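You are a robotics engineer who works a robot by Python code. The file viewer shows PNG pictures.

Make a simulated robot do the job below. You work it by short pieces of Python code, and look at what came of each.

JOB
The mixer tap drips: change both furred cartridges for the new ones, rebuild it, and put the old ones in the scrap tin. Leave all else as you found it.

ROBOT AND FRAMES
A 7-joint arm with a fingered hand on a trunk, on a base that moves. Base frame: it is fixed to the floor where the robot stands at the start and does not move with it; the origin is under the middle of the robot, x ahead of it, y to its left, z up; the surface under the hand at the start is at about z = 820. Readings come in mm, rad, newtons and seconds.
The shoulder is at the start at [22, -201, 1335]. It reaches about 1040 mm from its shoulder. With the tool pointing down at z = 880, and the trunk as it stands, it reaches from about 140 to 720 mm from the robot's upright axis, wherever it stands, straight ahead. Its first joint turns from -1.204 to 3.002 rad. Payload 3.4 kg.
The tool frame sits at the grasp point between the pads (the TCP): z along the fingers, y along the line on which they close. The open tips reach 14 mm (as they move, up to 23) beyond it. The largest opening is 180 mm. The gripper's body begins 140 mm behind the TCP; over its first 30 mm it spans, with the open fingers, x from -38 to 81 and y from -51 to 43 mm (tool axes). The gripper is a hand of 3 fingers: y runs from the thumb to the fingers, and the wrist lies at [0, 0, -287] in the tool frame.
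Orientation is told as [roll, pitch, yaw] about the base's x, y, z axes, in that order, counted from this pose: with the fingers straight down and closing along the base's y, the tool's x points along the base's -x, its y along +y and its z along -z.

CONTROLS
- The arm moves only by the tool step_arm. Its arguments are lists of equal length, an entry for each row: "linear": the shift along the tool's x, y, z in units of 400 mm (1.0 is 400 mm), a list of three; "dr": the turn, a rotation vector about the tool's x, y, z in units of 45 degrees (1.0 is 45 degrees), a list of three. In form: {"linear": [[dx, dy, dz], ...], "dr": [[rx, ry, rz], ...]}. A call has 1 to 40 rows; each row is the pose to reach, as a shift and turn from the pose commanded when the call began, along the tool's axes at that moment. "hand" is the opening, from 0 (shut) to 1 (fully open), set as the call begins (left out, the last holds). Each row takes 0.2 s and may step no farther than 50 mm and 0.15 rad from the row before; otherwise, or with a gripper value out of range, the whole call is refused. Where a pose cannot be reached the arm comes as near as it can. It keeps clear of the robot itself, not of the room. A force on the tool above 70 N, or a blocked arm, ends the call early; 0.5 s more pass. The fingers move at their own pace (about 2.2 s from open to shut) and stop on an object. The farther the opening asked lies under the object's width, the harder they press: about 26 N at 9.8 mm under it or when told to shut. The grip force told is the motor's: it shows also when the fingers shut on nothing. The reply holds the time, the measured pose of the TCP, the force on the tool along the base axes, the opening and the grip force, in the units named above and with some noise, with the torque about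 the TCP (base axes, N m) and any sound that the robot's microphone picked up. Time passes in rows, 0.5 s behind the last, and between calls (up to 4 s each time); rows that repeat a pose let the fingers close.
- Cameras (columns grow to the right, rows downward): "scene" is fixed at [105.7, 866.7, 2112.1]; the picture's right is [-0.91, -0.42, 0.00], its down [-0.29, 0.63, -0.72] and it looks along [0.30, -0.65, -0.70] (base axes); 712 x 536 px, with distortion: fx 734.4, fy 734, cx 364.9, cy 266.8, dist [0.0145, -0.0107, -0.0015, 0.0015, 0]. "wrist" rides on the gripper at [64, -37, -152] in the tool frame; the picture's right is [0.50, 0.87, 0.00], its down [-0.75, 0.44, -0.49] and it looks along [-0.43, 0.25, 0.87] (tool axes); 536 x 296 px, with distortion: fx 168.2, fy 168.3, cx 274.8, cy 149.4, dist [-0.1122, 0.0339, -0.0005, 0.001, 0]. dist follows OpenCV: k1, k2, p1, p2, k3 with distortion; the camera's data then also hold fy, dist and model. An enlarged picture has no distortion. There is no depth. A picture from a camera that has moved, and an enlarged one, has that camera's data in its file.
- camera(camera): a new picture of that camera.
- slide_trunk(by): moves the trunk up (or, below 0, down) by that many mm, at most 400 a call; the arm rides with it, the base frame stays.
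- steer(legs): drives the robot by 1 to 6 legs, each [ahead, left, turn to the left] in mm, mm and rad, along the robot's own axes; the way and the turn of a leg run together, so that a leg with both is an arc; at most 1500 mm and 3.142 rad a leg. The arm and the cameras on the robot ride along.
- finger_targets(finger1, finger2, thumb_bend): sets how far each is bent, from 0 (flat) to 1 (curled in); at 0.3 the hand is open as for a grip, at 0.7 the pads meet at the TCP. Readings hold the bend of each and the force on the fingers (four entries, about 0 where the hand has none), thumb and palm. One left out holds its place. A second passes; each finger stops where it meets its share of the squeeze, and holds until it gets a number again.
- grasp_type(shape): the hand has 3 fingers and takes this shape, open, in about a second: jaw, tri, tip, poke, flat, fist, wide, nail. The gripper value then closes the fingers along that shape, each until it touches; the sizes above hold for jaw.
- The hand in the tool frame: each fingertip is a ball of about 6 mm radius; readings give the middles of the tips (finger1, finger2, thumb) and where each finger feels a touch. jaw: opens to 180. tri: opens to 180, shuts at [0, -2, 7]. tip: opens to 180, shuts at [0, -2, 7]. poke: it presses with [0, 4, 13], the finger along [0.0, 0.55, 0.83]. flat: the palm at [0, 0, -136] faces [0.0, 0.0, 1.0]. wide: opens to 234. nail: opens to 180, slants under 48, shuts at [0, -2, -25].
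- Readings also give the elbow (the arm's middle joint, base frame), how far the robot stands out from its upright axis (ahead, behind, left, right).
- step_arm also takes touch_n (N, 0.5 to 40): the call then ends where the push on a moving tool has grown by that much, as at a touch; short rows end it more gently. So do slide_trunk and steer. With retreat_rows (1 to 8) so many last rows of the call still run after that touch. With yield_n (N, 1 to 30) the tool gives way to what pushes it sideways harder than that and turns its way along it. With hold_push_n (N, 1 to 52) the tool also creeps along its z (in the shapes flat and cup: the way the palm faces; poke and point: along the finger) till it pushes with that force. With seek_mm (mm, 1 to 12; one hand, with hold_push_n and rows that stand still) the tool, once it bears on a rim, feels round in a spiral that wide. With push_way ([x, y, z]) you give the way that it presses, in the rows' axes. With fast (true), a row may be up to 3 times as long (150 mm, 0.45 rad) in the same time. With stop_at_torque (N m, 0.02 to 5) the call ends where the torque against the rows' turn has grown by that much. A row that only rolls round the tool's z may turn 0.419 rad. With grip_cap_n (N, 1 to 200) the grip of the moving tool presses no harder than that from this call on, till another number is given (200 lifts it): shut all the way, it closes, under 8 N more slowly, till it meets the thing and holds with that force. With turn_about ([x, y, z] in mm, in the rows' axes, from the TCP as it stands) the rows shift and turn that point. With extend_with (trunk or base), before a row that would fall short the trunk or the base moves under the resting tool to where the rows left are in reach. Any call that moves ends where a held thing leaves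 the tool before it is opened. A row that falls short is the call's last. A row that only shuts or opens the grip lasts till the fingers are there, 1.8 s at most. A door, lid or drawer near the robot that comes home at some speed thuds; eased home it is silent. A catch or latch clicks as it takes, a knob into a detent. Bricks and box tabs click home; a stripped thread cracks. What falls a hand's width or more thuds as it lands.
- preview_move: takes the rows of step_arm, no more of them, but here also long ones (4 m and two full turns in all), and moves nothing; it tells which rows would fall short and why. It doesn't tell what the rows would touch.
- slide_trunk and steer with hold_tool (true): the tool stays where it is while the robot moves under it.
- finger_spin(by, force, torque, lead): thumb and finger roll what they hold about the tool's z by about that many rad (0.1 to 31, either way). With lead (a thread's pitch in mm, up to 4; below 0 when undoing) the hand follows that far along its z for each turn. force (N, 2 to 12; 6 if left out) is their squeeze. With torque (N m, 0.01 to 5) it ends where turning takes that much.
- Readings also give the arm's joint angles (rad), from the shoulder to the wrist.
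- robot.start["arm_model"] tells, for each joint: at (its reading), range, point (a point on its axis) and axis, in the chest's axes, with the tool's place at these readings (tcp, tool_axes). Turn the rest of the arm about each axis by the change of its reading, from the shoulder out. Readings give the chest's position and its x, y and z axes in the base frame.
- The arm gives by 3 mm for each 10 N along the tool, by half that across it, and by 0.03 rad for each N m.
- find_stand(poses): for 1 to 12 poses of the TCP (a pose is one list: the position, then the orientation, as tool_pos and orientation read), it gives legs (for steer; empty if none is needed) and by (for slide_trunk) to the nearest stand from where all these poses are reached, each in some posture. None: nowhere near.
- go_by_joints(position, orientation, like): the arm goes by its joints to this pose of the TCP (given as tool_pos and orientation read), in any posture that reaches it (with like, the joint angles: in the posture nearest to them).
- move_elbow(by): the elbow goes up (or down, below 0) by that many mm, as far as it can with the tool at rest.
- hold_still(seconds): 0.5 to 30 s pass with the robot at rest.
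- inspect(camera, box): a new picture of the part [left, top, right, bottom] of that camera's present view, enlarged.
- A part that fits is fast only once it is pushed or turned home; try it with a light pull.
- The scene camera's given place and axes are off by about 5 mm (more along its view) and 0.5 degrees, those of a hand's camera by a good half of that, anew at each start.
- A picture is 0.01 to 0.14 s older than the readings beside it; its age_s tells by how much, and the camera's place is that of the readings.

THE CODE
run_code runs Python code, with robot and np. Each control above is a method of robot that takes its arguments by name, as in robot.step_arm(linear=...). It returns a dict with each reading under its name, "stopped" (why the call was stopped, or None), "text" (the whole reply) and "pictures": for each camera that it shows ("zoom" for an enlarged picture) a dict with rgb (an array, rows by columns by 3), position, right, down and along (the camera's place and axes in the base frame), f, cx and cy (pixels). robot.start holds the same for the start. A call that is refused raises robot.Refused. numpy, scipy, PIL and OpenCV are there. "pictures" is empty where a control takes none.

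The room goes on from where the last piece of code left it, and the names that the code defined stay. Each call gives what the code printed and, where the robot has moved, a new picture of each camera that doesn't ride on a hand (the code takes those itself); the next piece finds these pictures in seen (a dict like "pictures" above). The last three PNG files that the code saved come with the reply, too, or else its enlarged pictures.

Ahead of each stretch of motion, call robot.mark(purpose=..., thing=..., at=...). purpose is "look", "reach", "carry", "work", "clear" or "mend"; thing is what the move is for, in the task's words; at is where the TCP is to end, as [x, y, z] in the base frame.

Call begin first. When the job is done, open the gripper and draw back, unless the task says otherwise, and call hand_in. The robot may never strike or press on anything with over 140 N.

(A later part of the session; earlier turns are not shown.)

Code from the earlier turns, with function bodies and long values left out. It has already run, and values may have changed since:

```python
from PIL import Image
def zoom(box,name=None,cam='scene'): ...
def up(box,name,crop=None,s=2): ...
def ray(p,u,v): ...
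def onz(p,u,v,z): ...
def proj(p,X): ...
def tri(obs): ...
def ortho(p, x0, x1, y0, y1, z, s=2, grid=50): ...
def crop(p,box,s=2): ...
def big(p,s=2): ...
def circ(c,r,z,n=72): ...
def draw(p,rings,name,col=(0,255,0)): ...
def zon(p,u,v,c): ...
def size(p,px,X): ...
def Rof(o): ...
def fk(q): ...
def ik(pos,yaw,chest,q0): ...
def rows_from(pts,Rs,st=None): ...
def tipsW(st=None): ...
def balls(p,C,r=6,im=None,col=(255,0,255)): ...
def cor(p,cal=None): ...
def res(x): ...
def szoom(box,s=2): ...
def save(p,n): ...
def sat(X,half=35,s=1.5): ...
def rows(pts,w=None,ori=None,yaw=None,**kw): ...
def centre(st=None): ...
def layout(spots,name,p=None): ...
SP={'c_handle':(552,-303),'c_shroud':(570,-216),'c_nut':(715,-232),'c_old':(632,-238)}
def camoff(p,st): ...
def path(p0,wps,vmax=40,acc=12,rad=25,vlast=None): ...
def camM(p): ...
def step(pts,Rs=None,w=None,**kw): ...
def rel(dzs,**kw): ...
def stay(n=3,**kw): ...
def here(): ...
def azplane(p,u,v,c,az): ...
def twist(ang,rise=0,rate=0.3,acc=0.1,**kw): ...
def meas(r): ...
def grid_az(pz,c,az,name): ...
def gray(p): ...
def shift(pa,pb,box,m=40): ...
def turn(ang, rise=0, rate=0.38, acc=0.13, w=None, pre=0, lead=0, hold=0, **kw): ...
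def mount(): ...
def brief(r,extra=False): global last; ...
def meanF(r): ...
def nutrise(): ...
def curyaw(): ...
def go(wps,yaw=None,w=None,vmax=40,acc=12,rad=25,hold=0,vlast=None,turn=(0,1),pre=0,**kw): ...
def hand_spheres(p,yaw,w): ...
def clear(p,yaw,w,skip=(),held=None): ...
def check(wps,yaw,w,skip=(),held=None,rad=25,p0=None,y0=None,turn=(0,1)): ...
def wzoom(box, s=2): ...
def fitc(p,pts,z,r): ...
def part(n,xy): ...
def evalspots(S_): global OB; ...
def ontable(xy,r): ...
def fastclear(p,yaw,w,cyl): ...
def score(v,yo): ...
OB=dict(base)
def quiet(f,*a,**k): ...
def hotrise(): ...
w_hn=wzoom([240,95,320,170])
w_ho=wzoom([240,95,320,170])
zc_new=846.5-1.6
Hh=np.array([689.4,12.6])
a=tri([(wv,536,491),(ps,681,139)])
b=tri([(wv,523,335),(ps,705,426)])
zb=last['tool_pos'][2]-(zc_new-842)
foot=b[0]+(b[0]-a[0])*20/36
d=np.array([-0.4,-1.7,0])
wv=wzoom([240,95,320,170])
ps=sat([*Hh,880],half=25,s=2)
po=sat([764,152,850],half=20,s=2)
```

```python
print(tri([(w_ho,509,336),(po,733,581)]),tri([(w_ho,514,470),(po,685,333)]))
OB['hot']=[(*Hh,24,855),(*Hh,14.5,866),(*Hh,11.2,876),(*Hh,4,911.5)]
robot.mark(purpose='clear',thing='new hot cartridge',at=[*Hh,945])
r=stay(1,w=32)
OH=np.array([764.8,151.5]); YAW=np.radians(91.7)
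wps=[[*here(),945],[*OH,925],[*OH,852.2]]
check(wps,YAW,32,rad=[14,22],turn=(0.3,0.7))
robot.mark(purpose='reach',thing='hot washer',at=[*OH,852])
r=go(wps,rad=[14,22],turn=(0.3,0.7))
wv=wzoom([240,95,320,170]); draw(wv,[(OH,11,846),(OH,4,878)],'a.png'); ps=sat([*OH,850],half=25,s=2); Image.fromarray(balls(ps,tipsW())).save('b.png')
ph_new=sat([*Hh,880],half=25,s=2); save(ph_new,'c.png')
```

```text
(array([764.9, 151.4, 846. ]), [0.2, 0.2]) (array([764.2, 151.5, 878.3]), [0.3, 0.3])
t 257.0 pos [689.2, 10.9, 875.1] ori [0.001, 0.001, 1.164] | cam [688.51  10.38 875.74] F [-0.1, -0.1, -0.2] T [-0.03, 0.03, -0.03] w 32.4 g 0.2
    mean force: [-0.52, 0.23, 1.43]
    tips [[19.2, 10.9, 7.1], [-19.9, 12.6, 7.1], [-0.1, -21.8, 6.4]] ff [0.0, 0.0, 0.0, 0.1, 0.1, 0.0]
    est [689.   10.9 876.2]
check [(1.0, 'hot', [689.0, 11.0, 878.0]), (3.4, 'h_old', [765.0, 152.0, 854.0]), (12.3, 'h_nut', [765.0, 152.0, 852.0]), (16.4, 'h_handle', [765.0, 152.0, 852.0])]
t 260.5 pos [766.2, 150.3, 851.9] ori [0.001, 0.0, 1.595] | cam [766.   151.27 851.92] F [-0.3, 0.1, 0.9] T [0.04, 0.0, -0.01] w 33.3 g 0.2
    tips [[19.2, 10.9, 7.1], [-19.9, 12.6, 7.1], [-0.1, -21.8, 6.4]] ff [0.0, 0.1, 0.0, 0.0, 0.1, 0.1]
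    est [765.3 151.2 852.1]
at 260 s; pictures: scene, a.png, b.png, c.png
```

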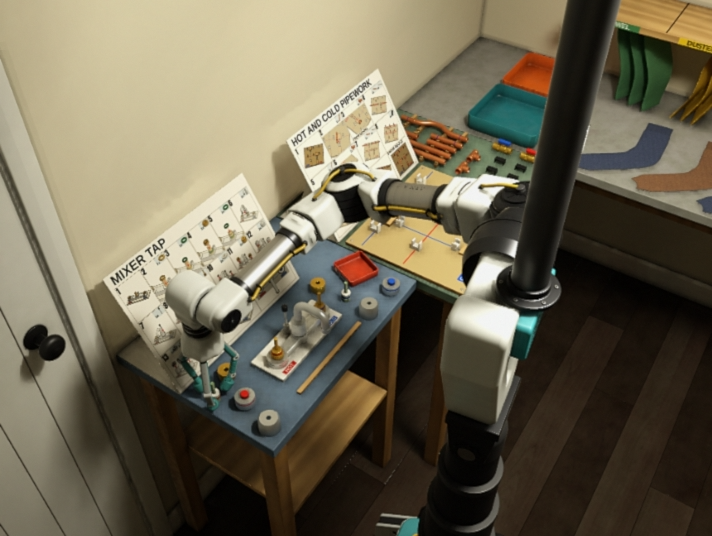

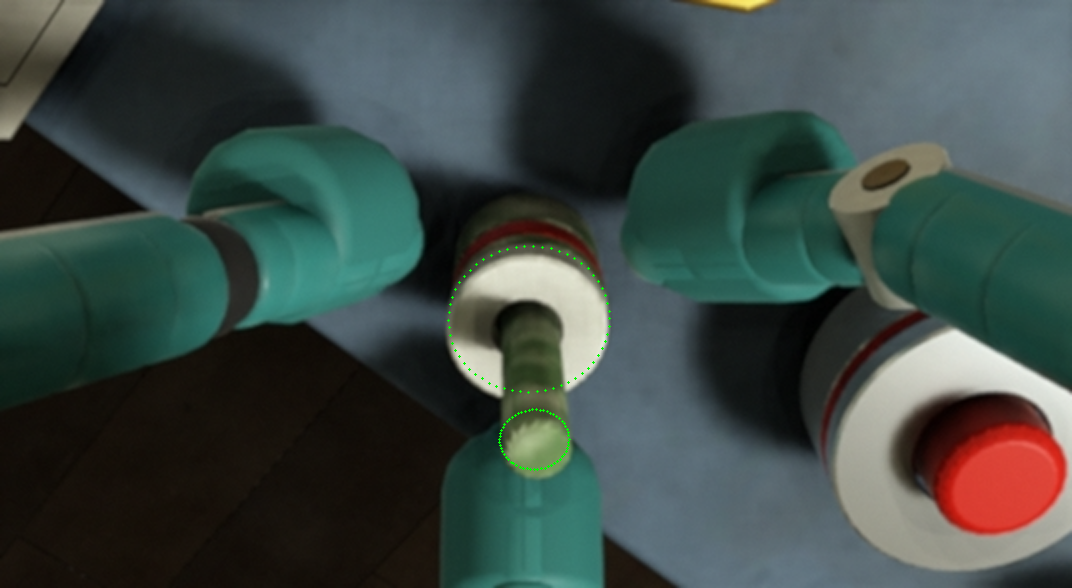

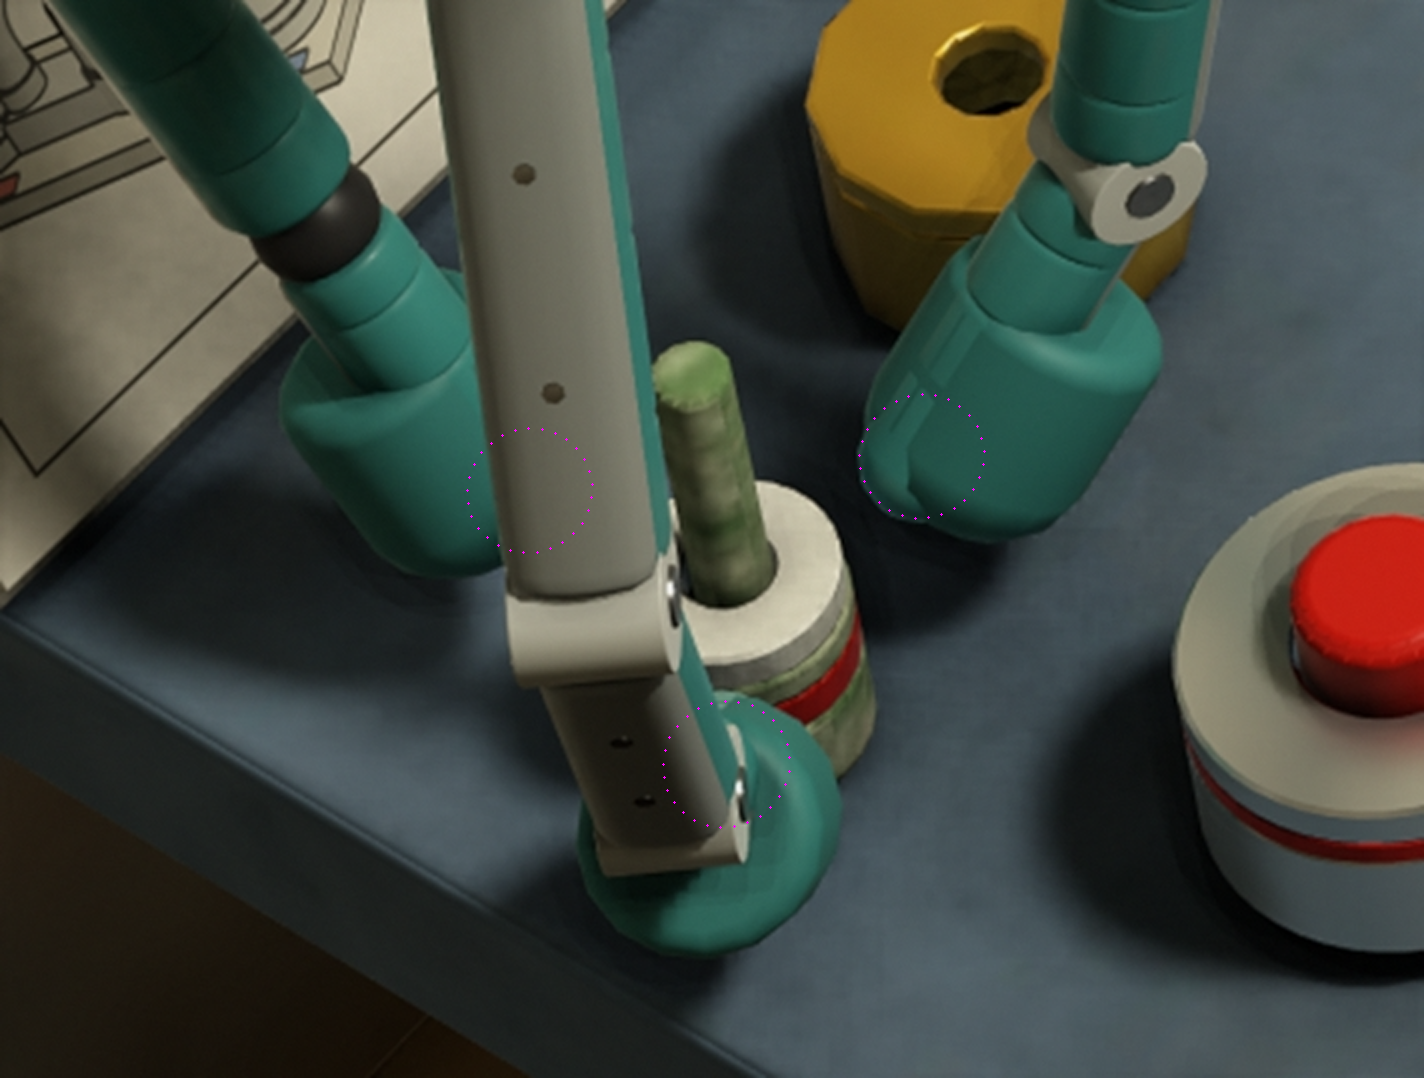

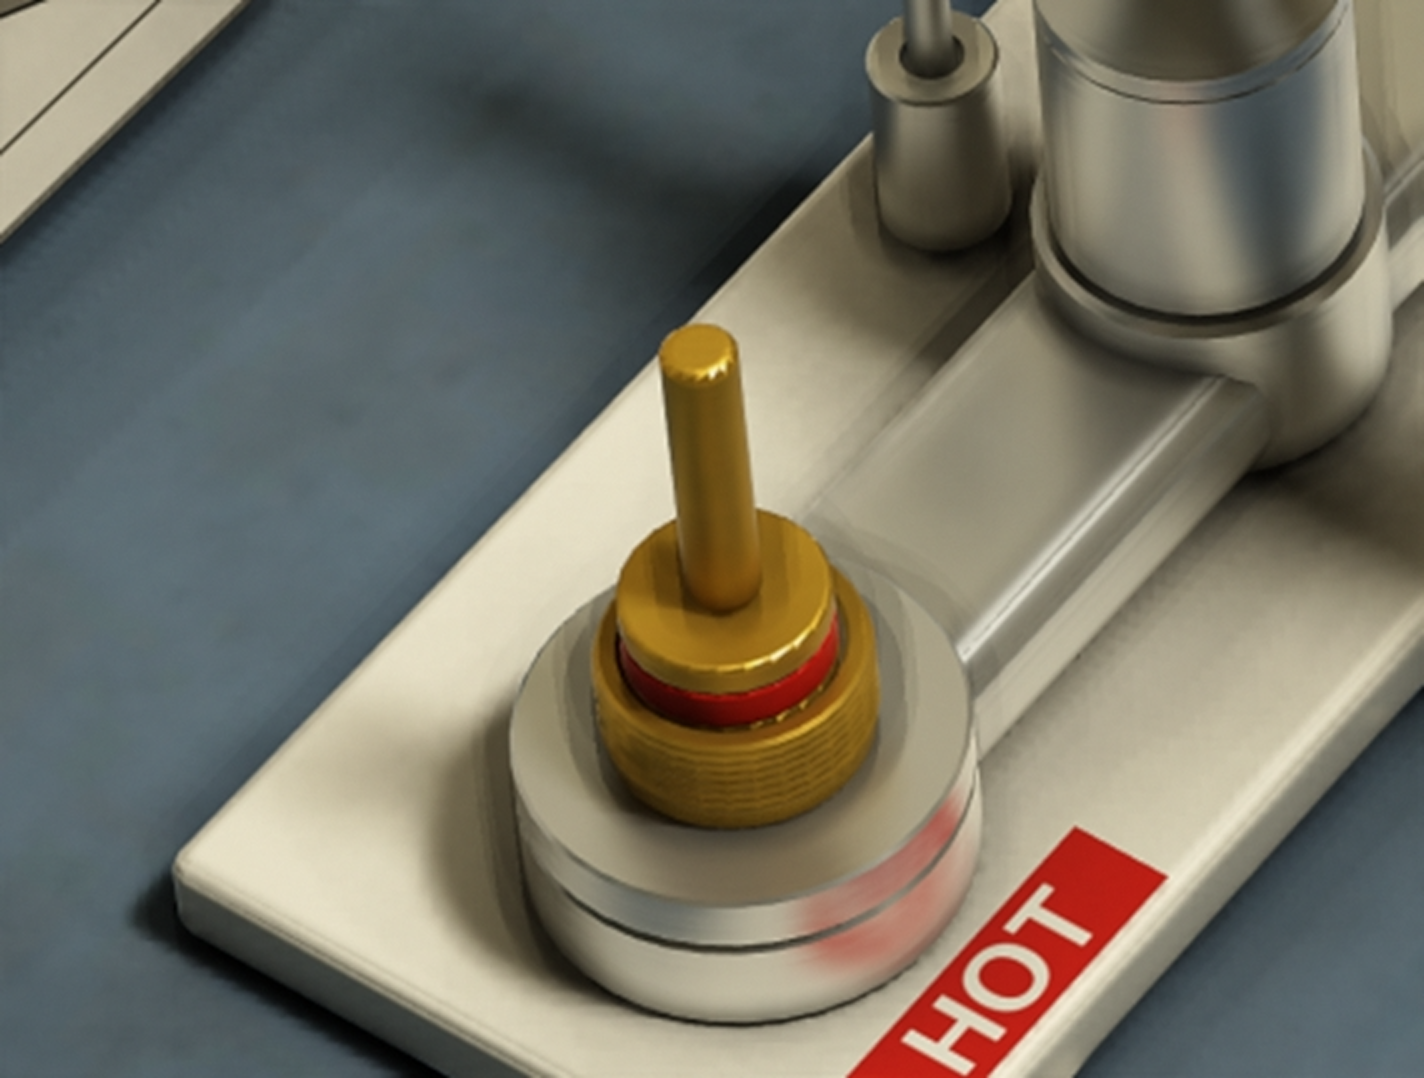

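```python
r=stay(6,w=0,grip_cap_n=3.5); print(centre())
save(wzoom([240,95,320,170]),'a.png')
robot.mark(purpose='carry',thing='hot washer',at=[*Hh,886])
r=rel([1.5,4,7])
wv=wzoom([240,95,320,170]); save(wv,'b.png'); ps=sat([*OH,850],half=25,s=2); save(ps,'c.png')
```

```text
t 262.6 pos [766.1, 150.1, 851.9] ori [0.001, 0.0, 1.595] | cam [765.92 151.04 851.91] F [0.9, -0.4, -0.1] T [-0.03, 0.01, 0.02] w 18.3 g 2.8
    mean force: [-0.23, 0.03, 0.14]
    touch: [[8.4, 5.4, 7.1], [-12.3, 5.9, 8.0], [0.4, -10.2, 6.7]]
    tips [[12.0, 6.0, 6.8], [-14.9, 9.4, 7.0], [0.3, -14.6, 7.0]] ff [3.1, 2.9, 0.2, 0.1, 2.6, 0.1]
    est [765.5 151.  852. ]
(array([765.51, 152.44]), 18.7, 845.0)
t 263.7 pos [765.7, 150.9, 858.2] ori [0.001, 0.0, 1.595] | cam [765.   150.85 857.12] F [-0.5, 0.1, -0.5] T [0.03, -0.03, 0.02] w 18.3 g 3.3
    touch: [[7.3, 4.1, 7.0], [-12.3, 5.6, 6.9], [0.5, -10.3, 6.4]]
    tips [[12.0, 6.0, 6.8], [-14.9, 9.4, 7.0], [0.3, -14.6, 7.0]] ff [2.8, 2.9, 0.1, 0.0, 2.7, 0.1]
    est [765.5 151.  858.6]
at 264 s; pictures: scene, a.png, b.png, c.png
```

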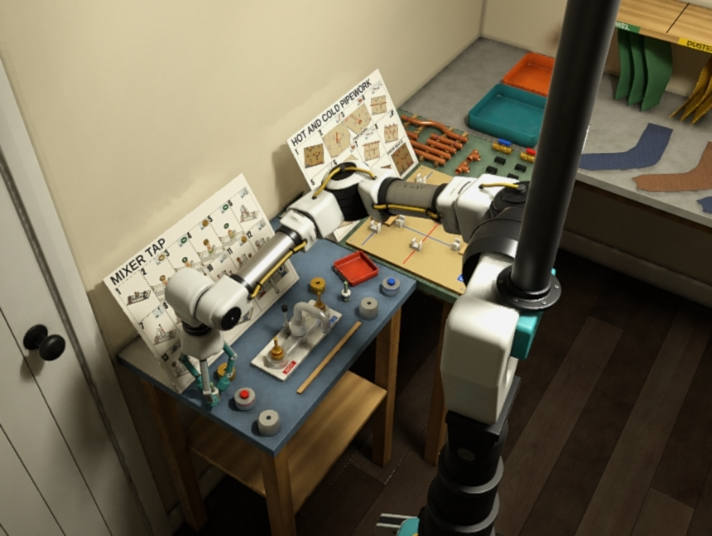

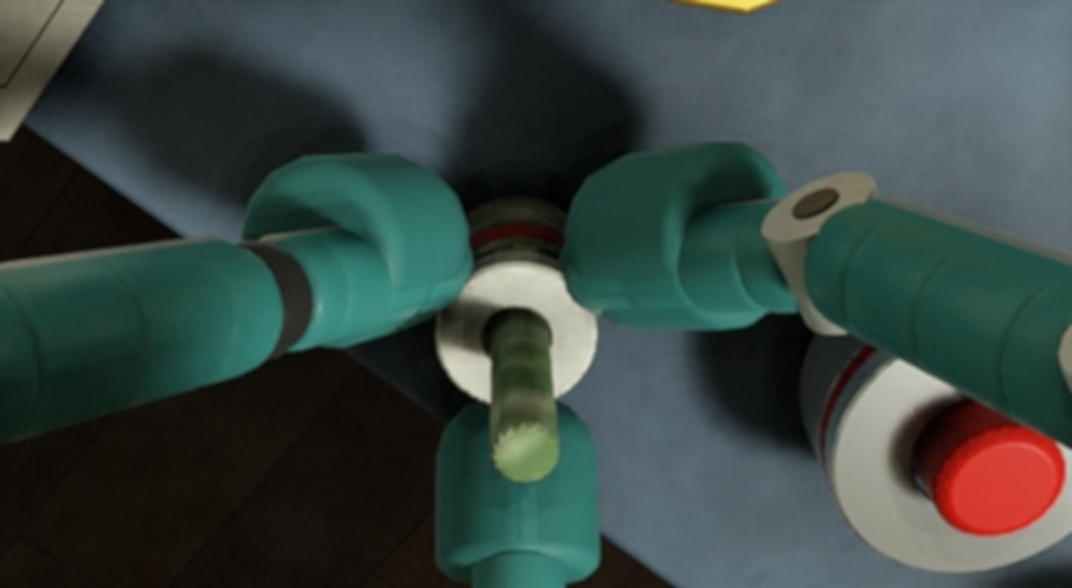

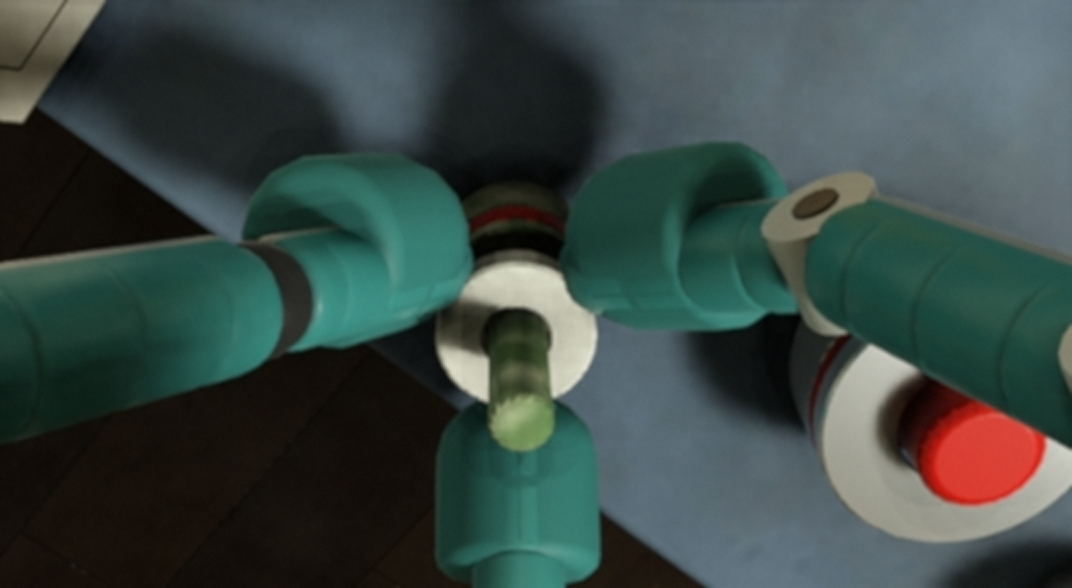

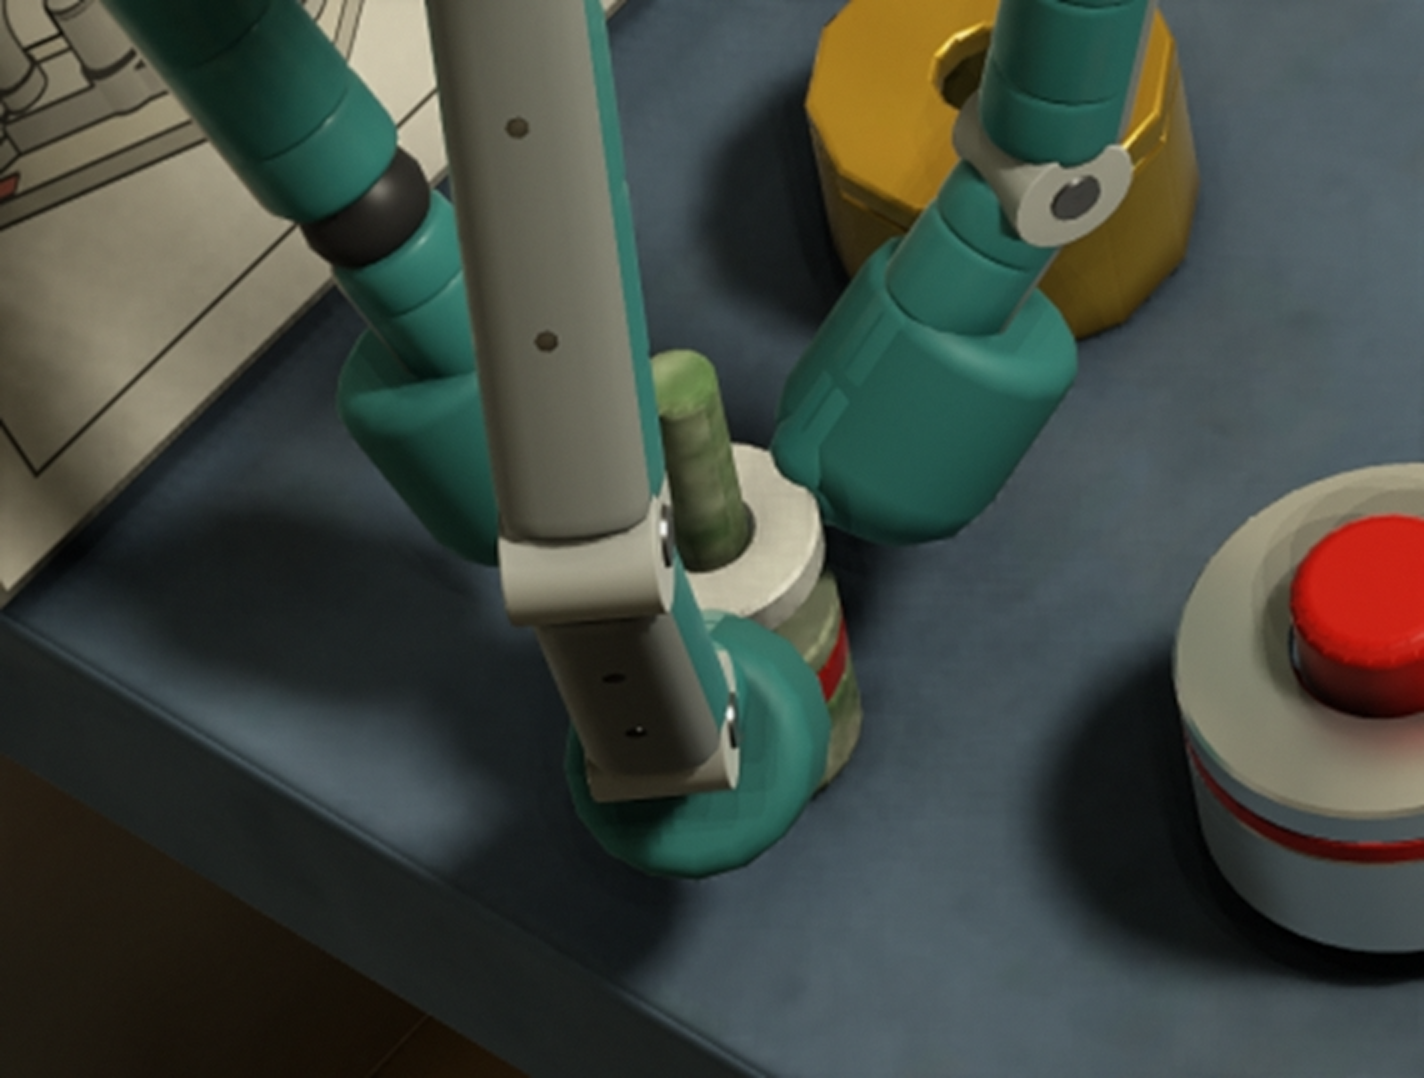

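```python
def toolxy(wv,u,v,dz):
    # offset from the TCP, in tool axes, of a point dz above the TCP
    X=onz(wv,u,v,wv['tcp'][2]+dz); return (Rof([0,0,curyaw()]).T@(X-wv['tcp']))
off=toolxy(wv,517,333,-6); print(off)
YAW=np.radians(141.7); tgt=Hh-(Rof([0,0,YAW])@off)[:2]
wps=[[*here(),912],[*((np.array(here())+tgt)/2),942],[*tgt,942],[*tgt,925]]
check(wps,YAW,19,rad=[10,40,12],turn=(0.3,0.9),skip=['h_old'])
r=rel([3,8,14,21,28,34])
r=go(wps,rad=[10,40,12],vmax=32,acc=10,turn=(0.15,0.9))
wv=wzoom([240,95,320,170]); ps=sat([*Hh,905],half=20,s=2); save(wv,'a.png'); save(ps,'b.png')
po=sat([764,152,850],half=20,s=1); save(po,'c.png')
```

```text
[-2.87366188  0.41313191  6.        ]
check [(4.5, 'hot', [692.0, 11.0, 925.0]), (17.6, 'h_nut', [765.0, 151.0, 860.0]), (20.5, 'h_handle', [765.0, 151.0, 860.0]), (33.2, 'spout', [692.0, 11.0, 925.0])]
t 265.3 pos [763.9, 150.5, 892.5] ori [-0.001, 0.0, 1.595] | cam [765.22 150.61 893.37] F [-0.3, 0.7, 0.2] T [0.02, 0.0, 0.0] w 17.2 g 2.7
    touch: [[7.9, 4.6, 9.2], [-11.1, 6.9, 7.3], [0.1, -10.1, 6.5]]
    tips [[11.2, 7.1, 8.2], [-15.1, 9.1, 7.6], [0.3, -14.6, 7.0]] ff [2.7, 2.7, 0.1, 0.0, 2.3, 0.1]
    est [765.1 150.8 892.7]
t 268.1 pos [691.1, 11.3, 925.5] ori [0.004, -0.003, 2.475] | cam [691.5   11.87 926.12] F [0.5, 0.0, 0.1] T [-0.02, 0.01, 0.01] w 18.3 g 2.9
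    touch: [[8.2, 5.5, 7.2], [-11.5, 7.5, 7.4], [-0.3, -9.9, 7.1]]
    tips [[11.2, 7.1, 8.2], [-14.6, 9.2, 7.1], [0.3, -14.6, 7.0]] ff [3.1, 3.3, 0.0, 0.1, 2.4, 0.1]
    est [691.7  11.3 925.3]
at 268 s; pictures: scene, a.png, b.png, c.png
```

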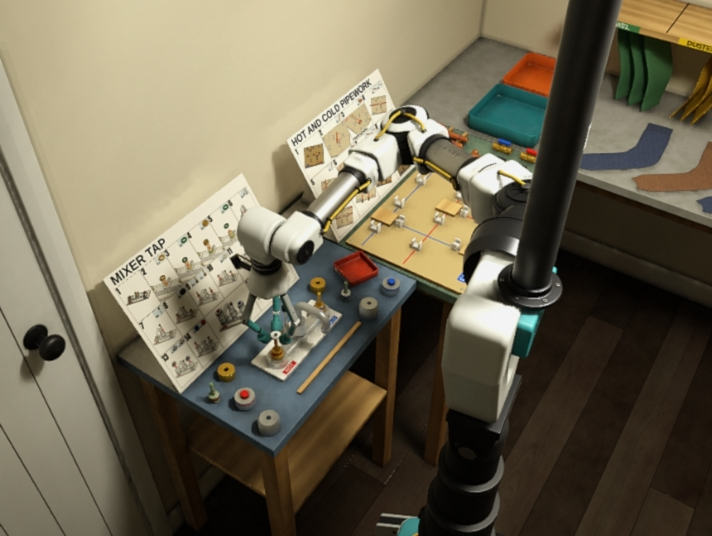

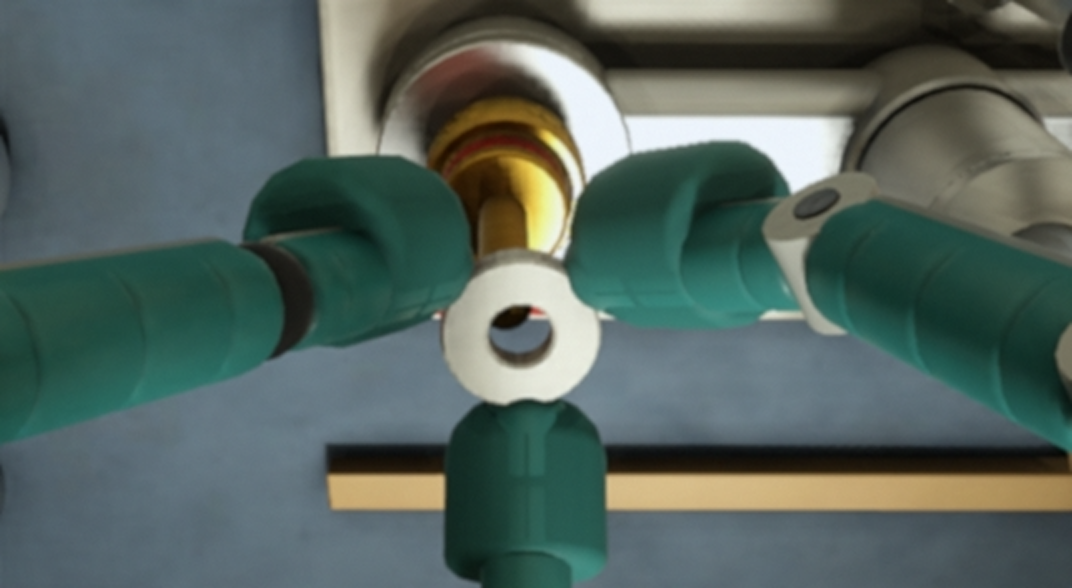

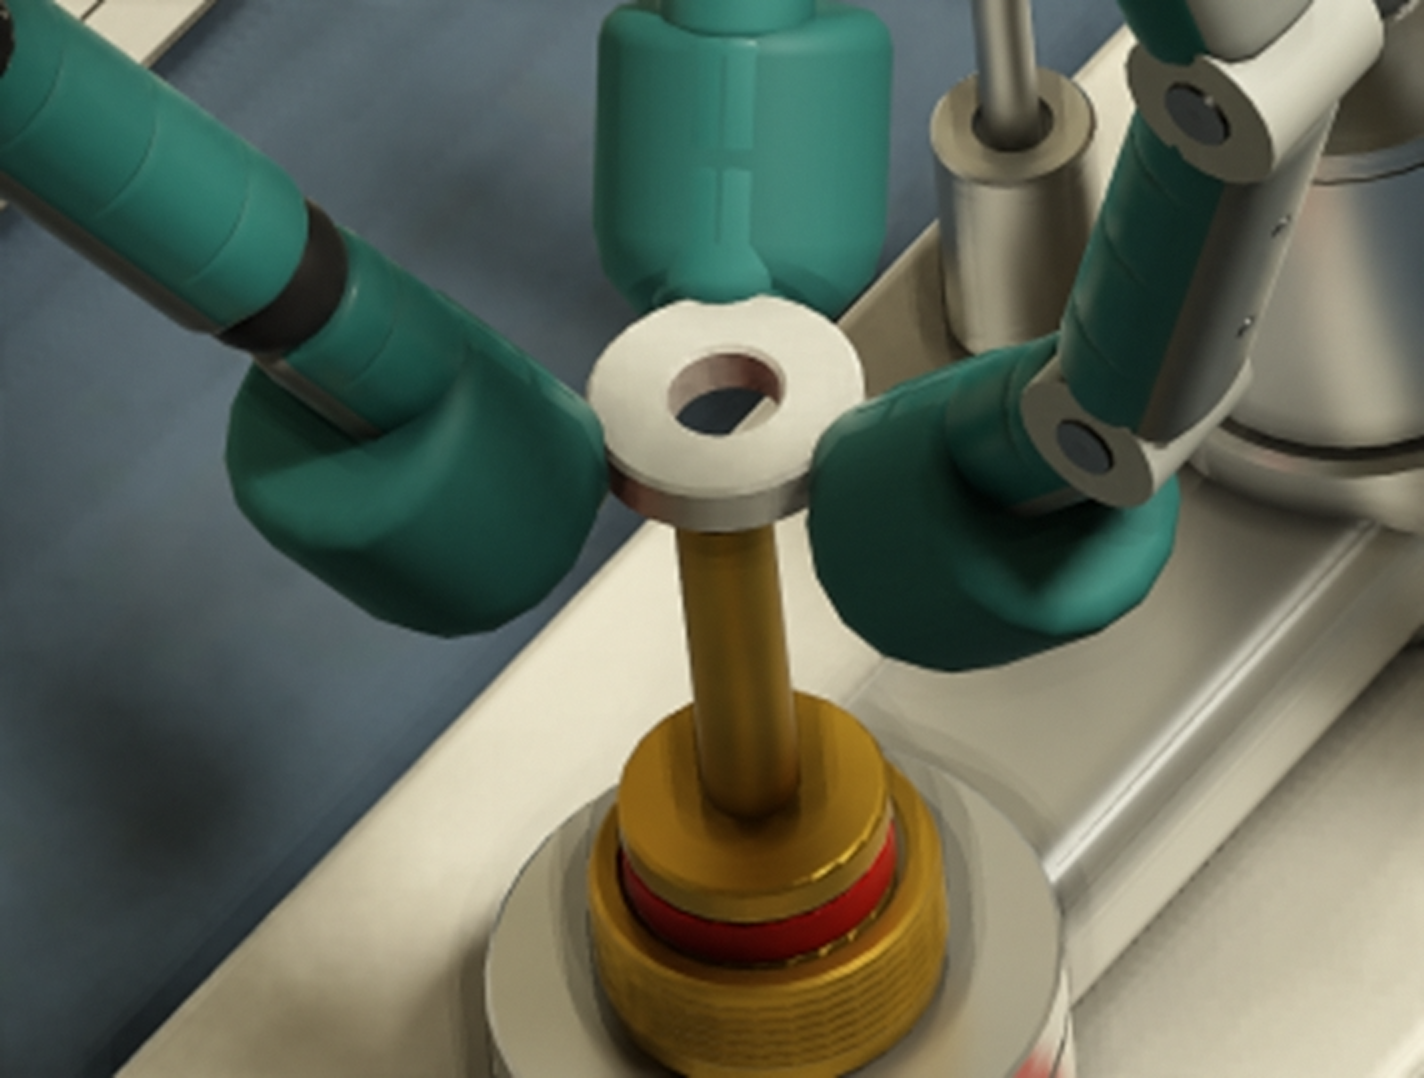

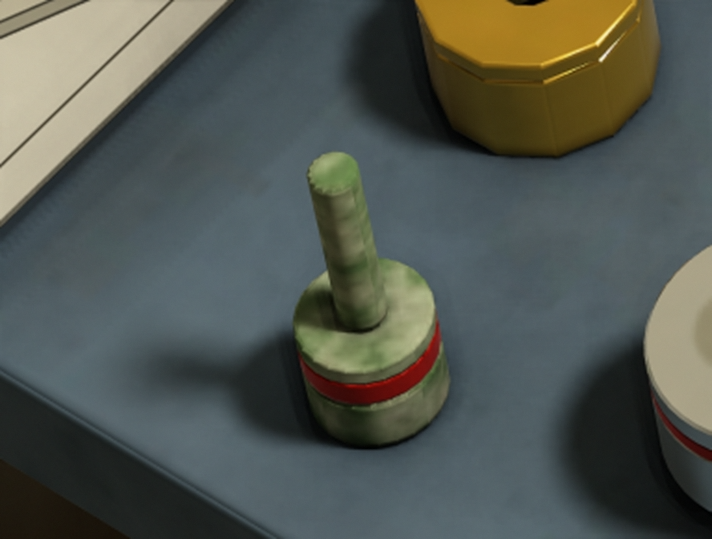

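```python
a=tri([(wv,521,335),(ps,727,391)]); b=tri([(wv,507,301),(ph_new,699,351)]); print(a,b,b[0]-a[0])
print(onz(ph_new,699,351,911.2).round(1),onz(wv,507,301,911.2).round(1))
```

```text
(array([689.3,  11.8, 922. ]), [0.7, 0.7]) (array([689.7,  13.5, 911.4]), [0.7, 0.7]) [  0.4   1.7 -10.6]
[689.5  12.8 911.2] [690.1  14.1 911.2]
at 268 s; pictures: none, as the robot has not moved
```

```python
d=np.array([0.4,1.6,0])
r=rel([d*0.8+[0,0,-1.5],d+[0,0,-3.5]]+[d+[0,0,-z] for z in (5.5,7.5,10,13)],touch_n=1.5)
wv=wzoom([240,95,320,170]); ps=sat([*Hh,905],half=20,s=2); save(wv,'a.png'); save(ps,'b.png')
```

```text
t 269.8 pos [692.9, 13.4, 913.7] ori [0.004, -0.003, 2.475] | cam [692.98  13.43 913.17] F [0.0, -0.8, -0.6] T [0.0, -0.05, 0.02] w 17.7 g 3.0
    touch: [[8.1, 4.8, 7.2], [-11.0, 6.4, 7.2], [-0.4, -10.3, 7.2]]
    tips [[11.2, 7.1, 8.2], [-14.6, 9.2, 7.1], [0.3, -14.6, 7.0]] ff [2.9, 3.0, 0.0, 0.0, 2.4, 0.0]
    est [692.4  13.1 912.7]
at 270 s; pictures: scene, a.png, b.png
```

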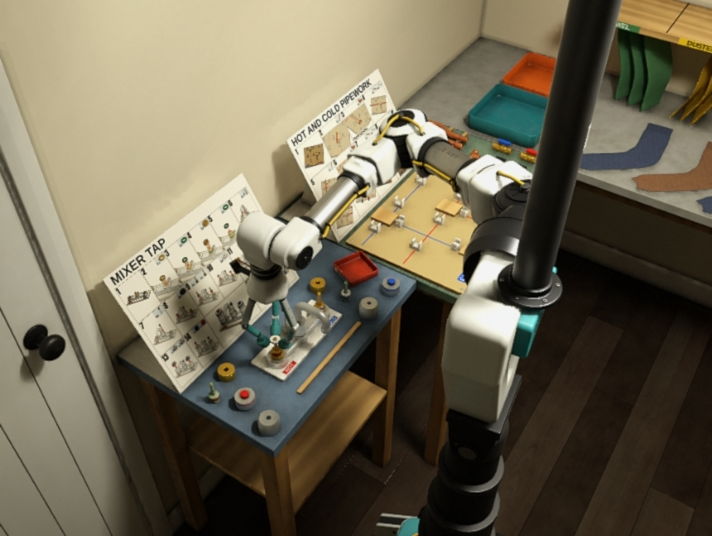

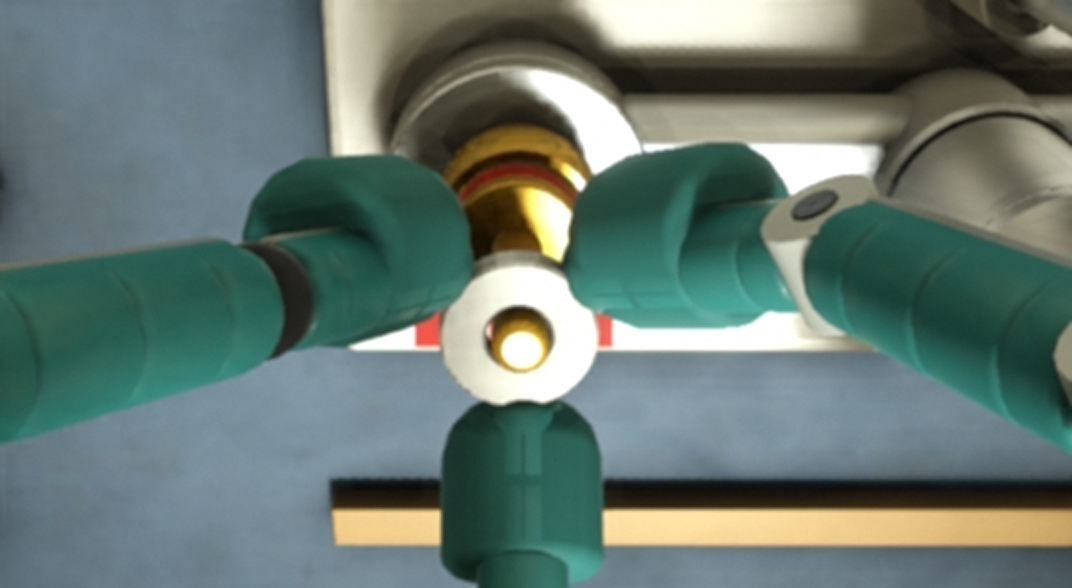

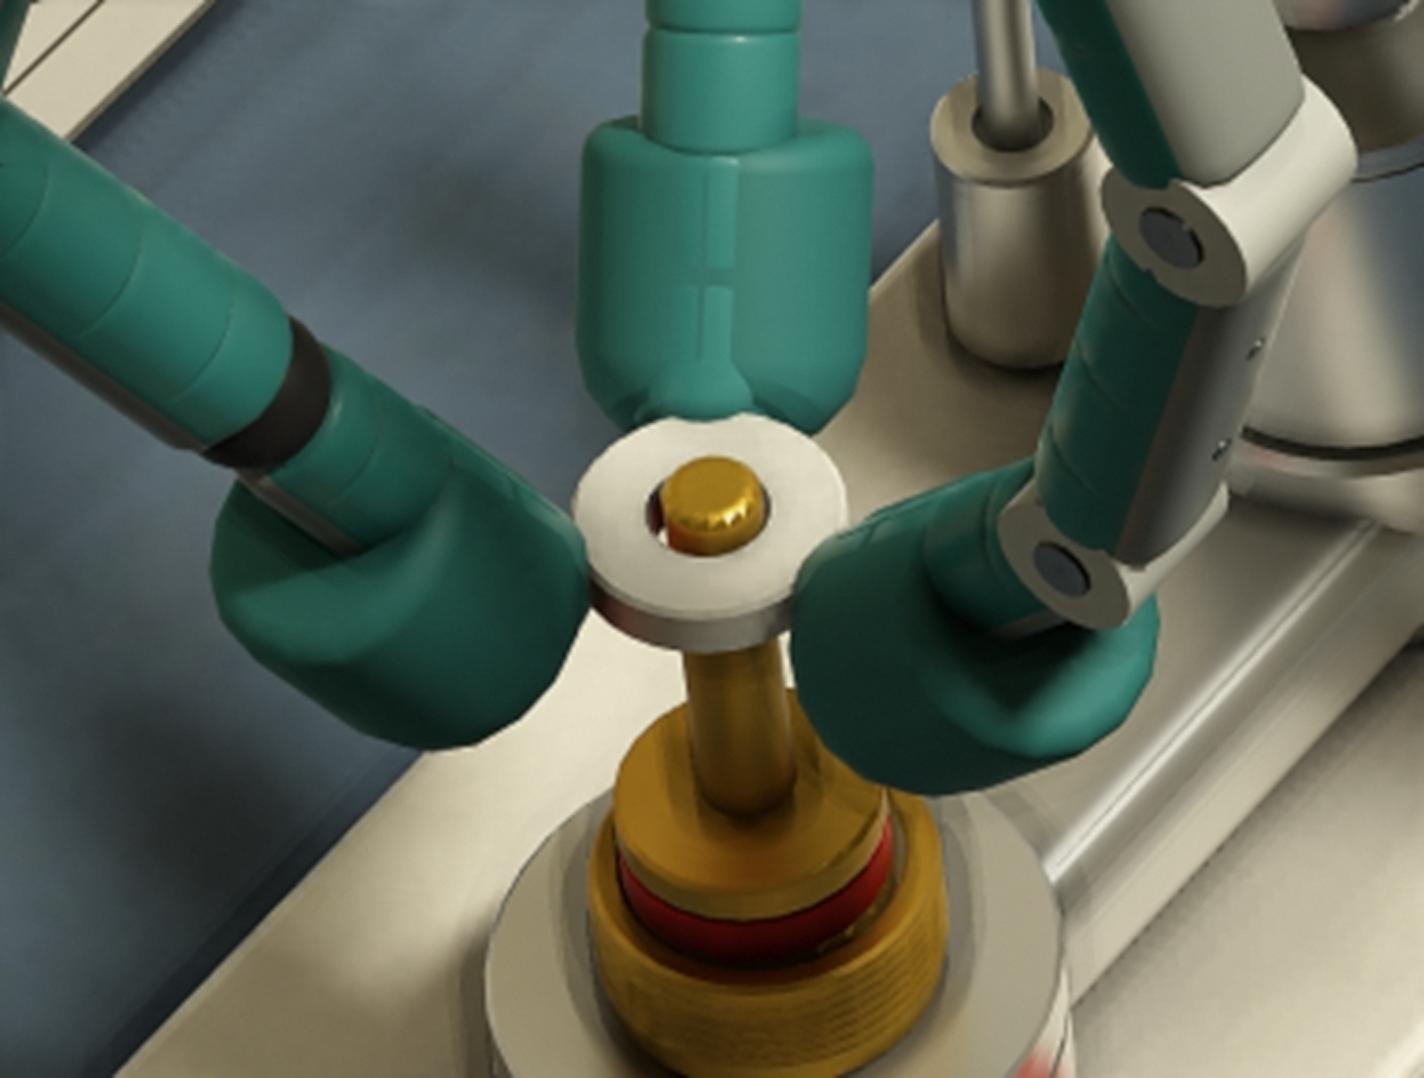

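```python
d=np.array([-0.9,-0.7,0])
r=rel([d+[0,0,-z] for z in (3,7.5,12.5,17.5,22,26,28.5,30)],touch_n=2)
robot.mark(purpose='clear',thing='hot washer',at=[*Hh,945])
r=stay(1,w=32)
ps=sat([*Hh,880],half=25,s=2); save(ps,'a.png')
pn=sat([*SP['h_nut'],845],half=20,s=2); save(pn,'b.png'); save(w_hn,'c.png')
```

```text
t 272.4 pos [692.0, 13.5, 882.5] ori [0.004, -0.003, 2.475] | cam [692.05  12.96 882.86] F [-0.8, -0.5, 1.7] T [0.01, 0.03, 0.02] w 17.8 g 3.3
    touch: [[6.4, 5.2, 7.8], [-11.7, 6.9, 6.7], [-0.2, -9.5, 6.7]]
    stopped in row 8: the force on the tool changed by as much as was asked; the commanded pose now lies on the row's line, as far along as the tool got
    tips [[10.8, 6.4, 7.5], [-14.6, 9.2, 7.1], [0.3, -14.6, 7.0]] ff [2.9, 3.6, 0.1, 0.0, 2.6, 0.1]
    est [691.7  12.7 882.2]
t 273.6 pos [691.6, 13.0, 882.3] ori [0.004, -0.003, 2.473] | cam [691.71  12.48 882.71] F [-0.2, -1.0, -0.7] T [-0.01, -0.02, -0.01] w 31.1 g 0.0
    mean force: [-0.09, -0.19, 0.52]
    tips [[19.2, 11.0, 7.6], [-20.6, 11.2, 7.2], [-0.5, -22.1, 6.5]] ff [0.0, 0.0, 0.0, 0.1, 0.0, 0.0]
    est [691.7  12.7 882.3]
at 274 s; pictures: scene, a.png, b.png, c.png
```

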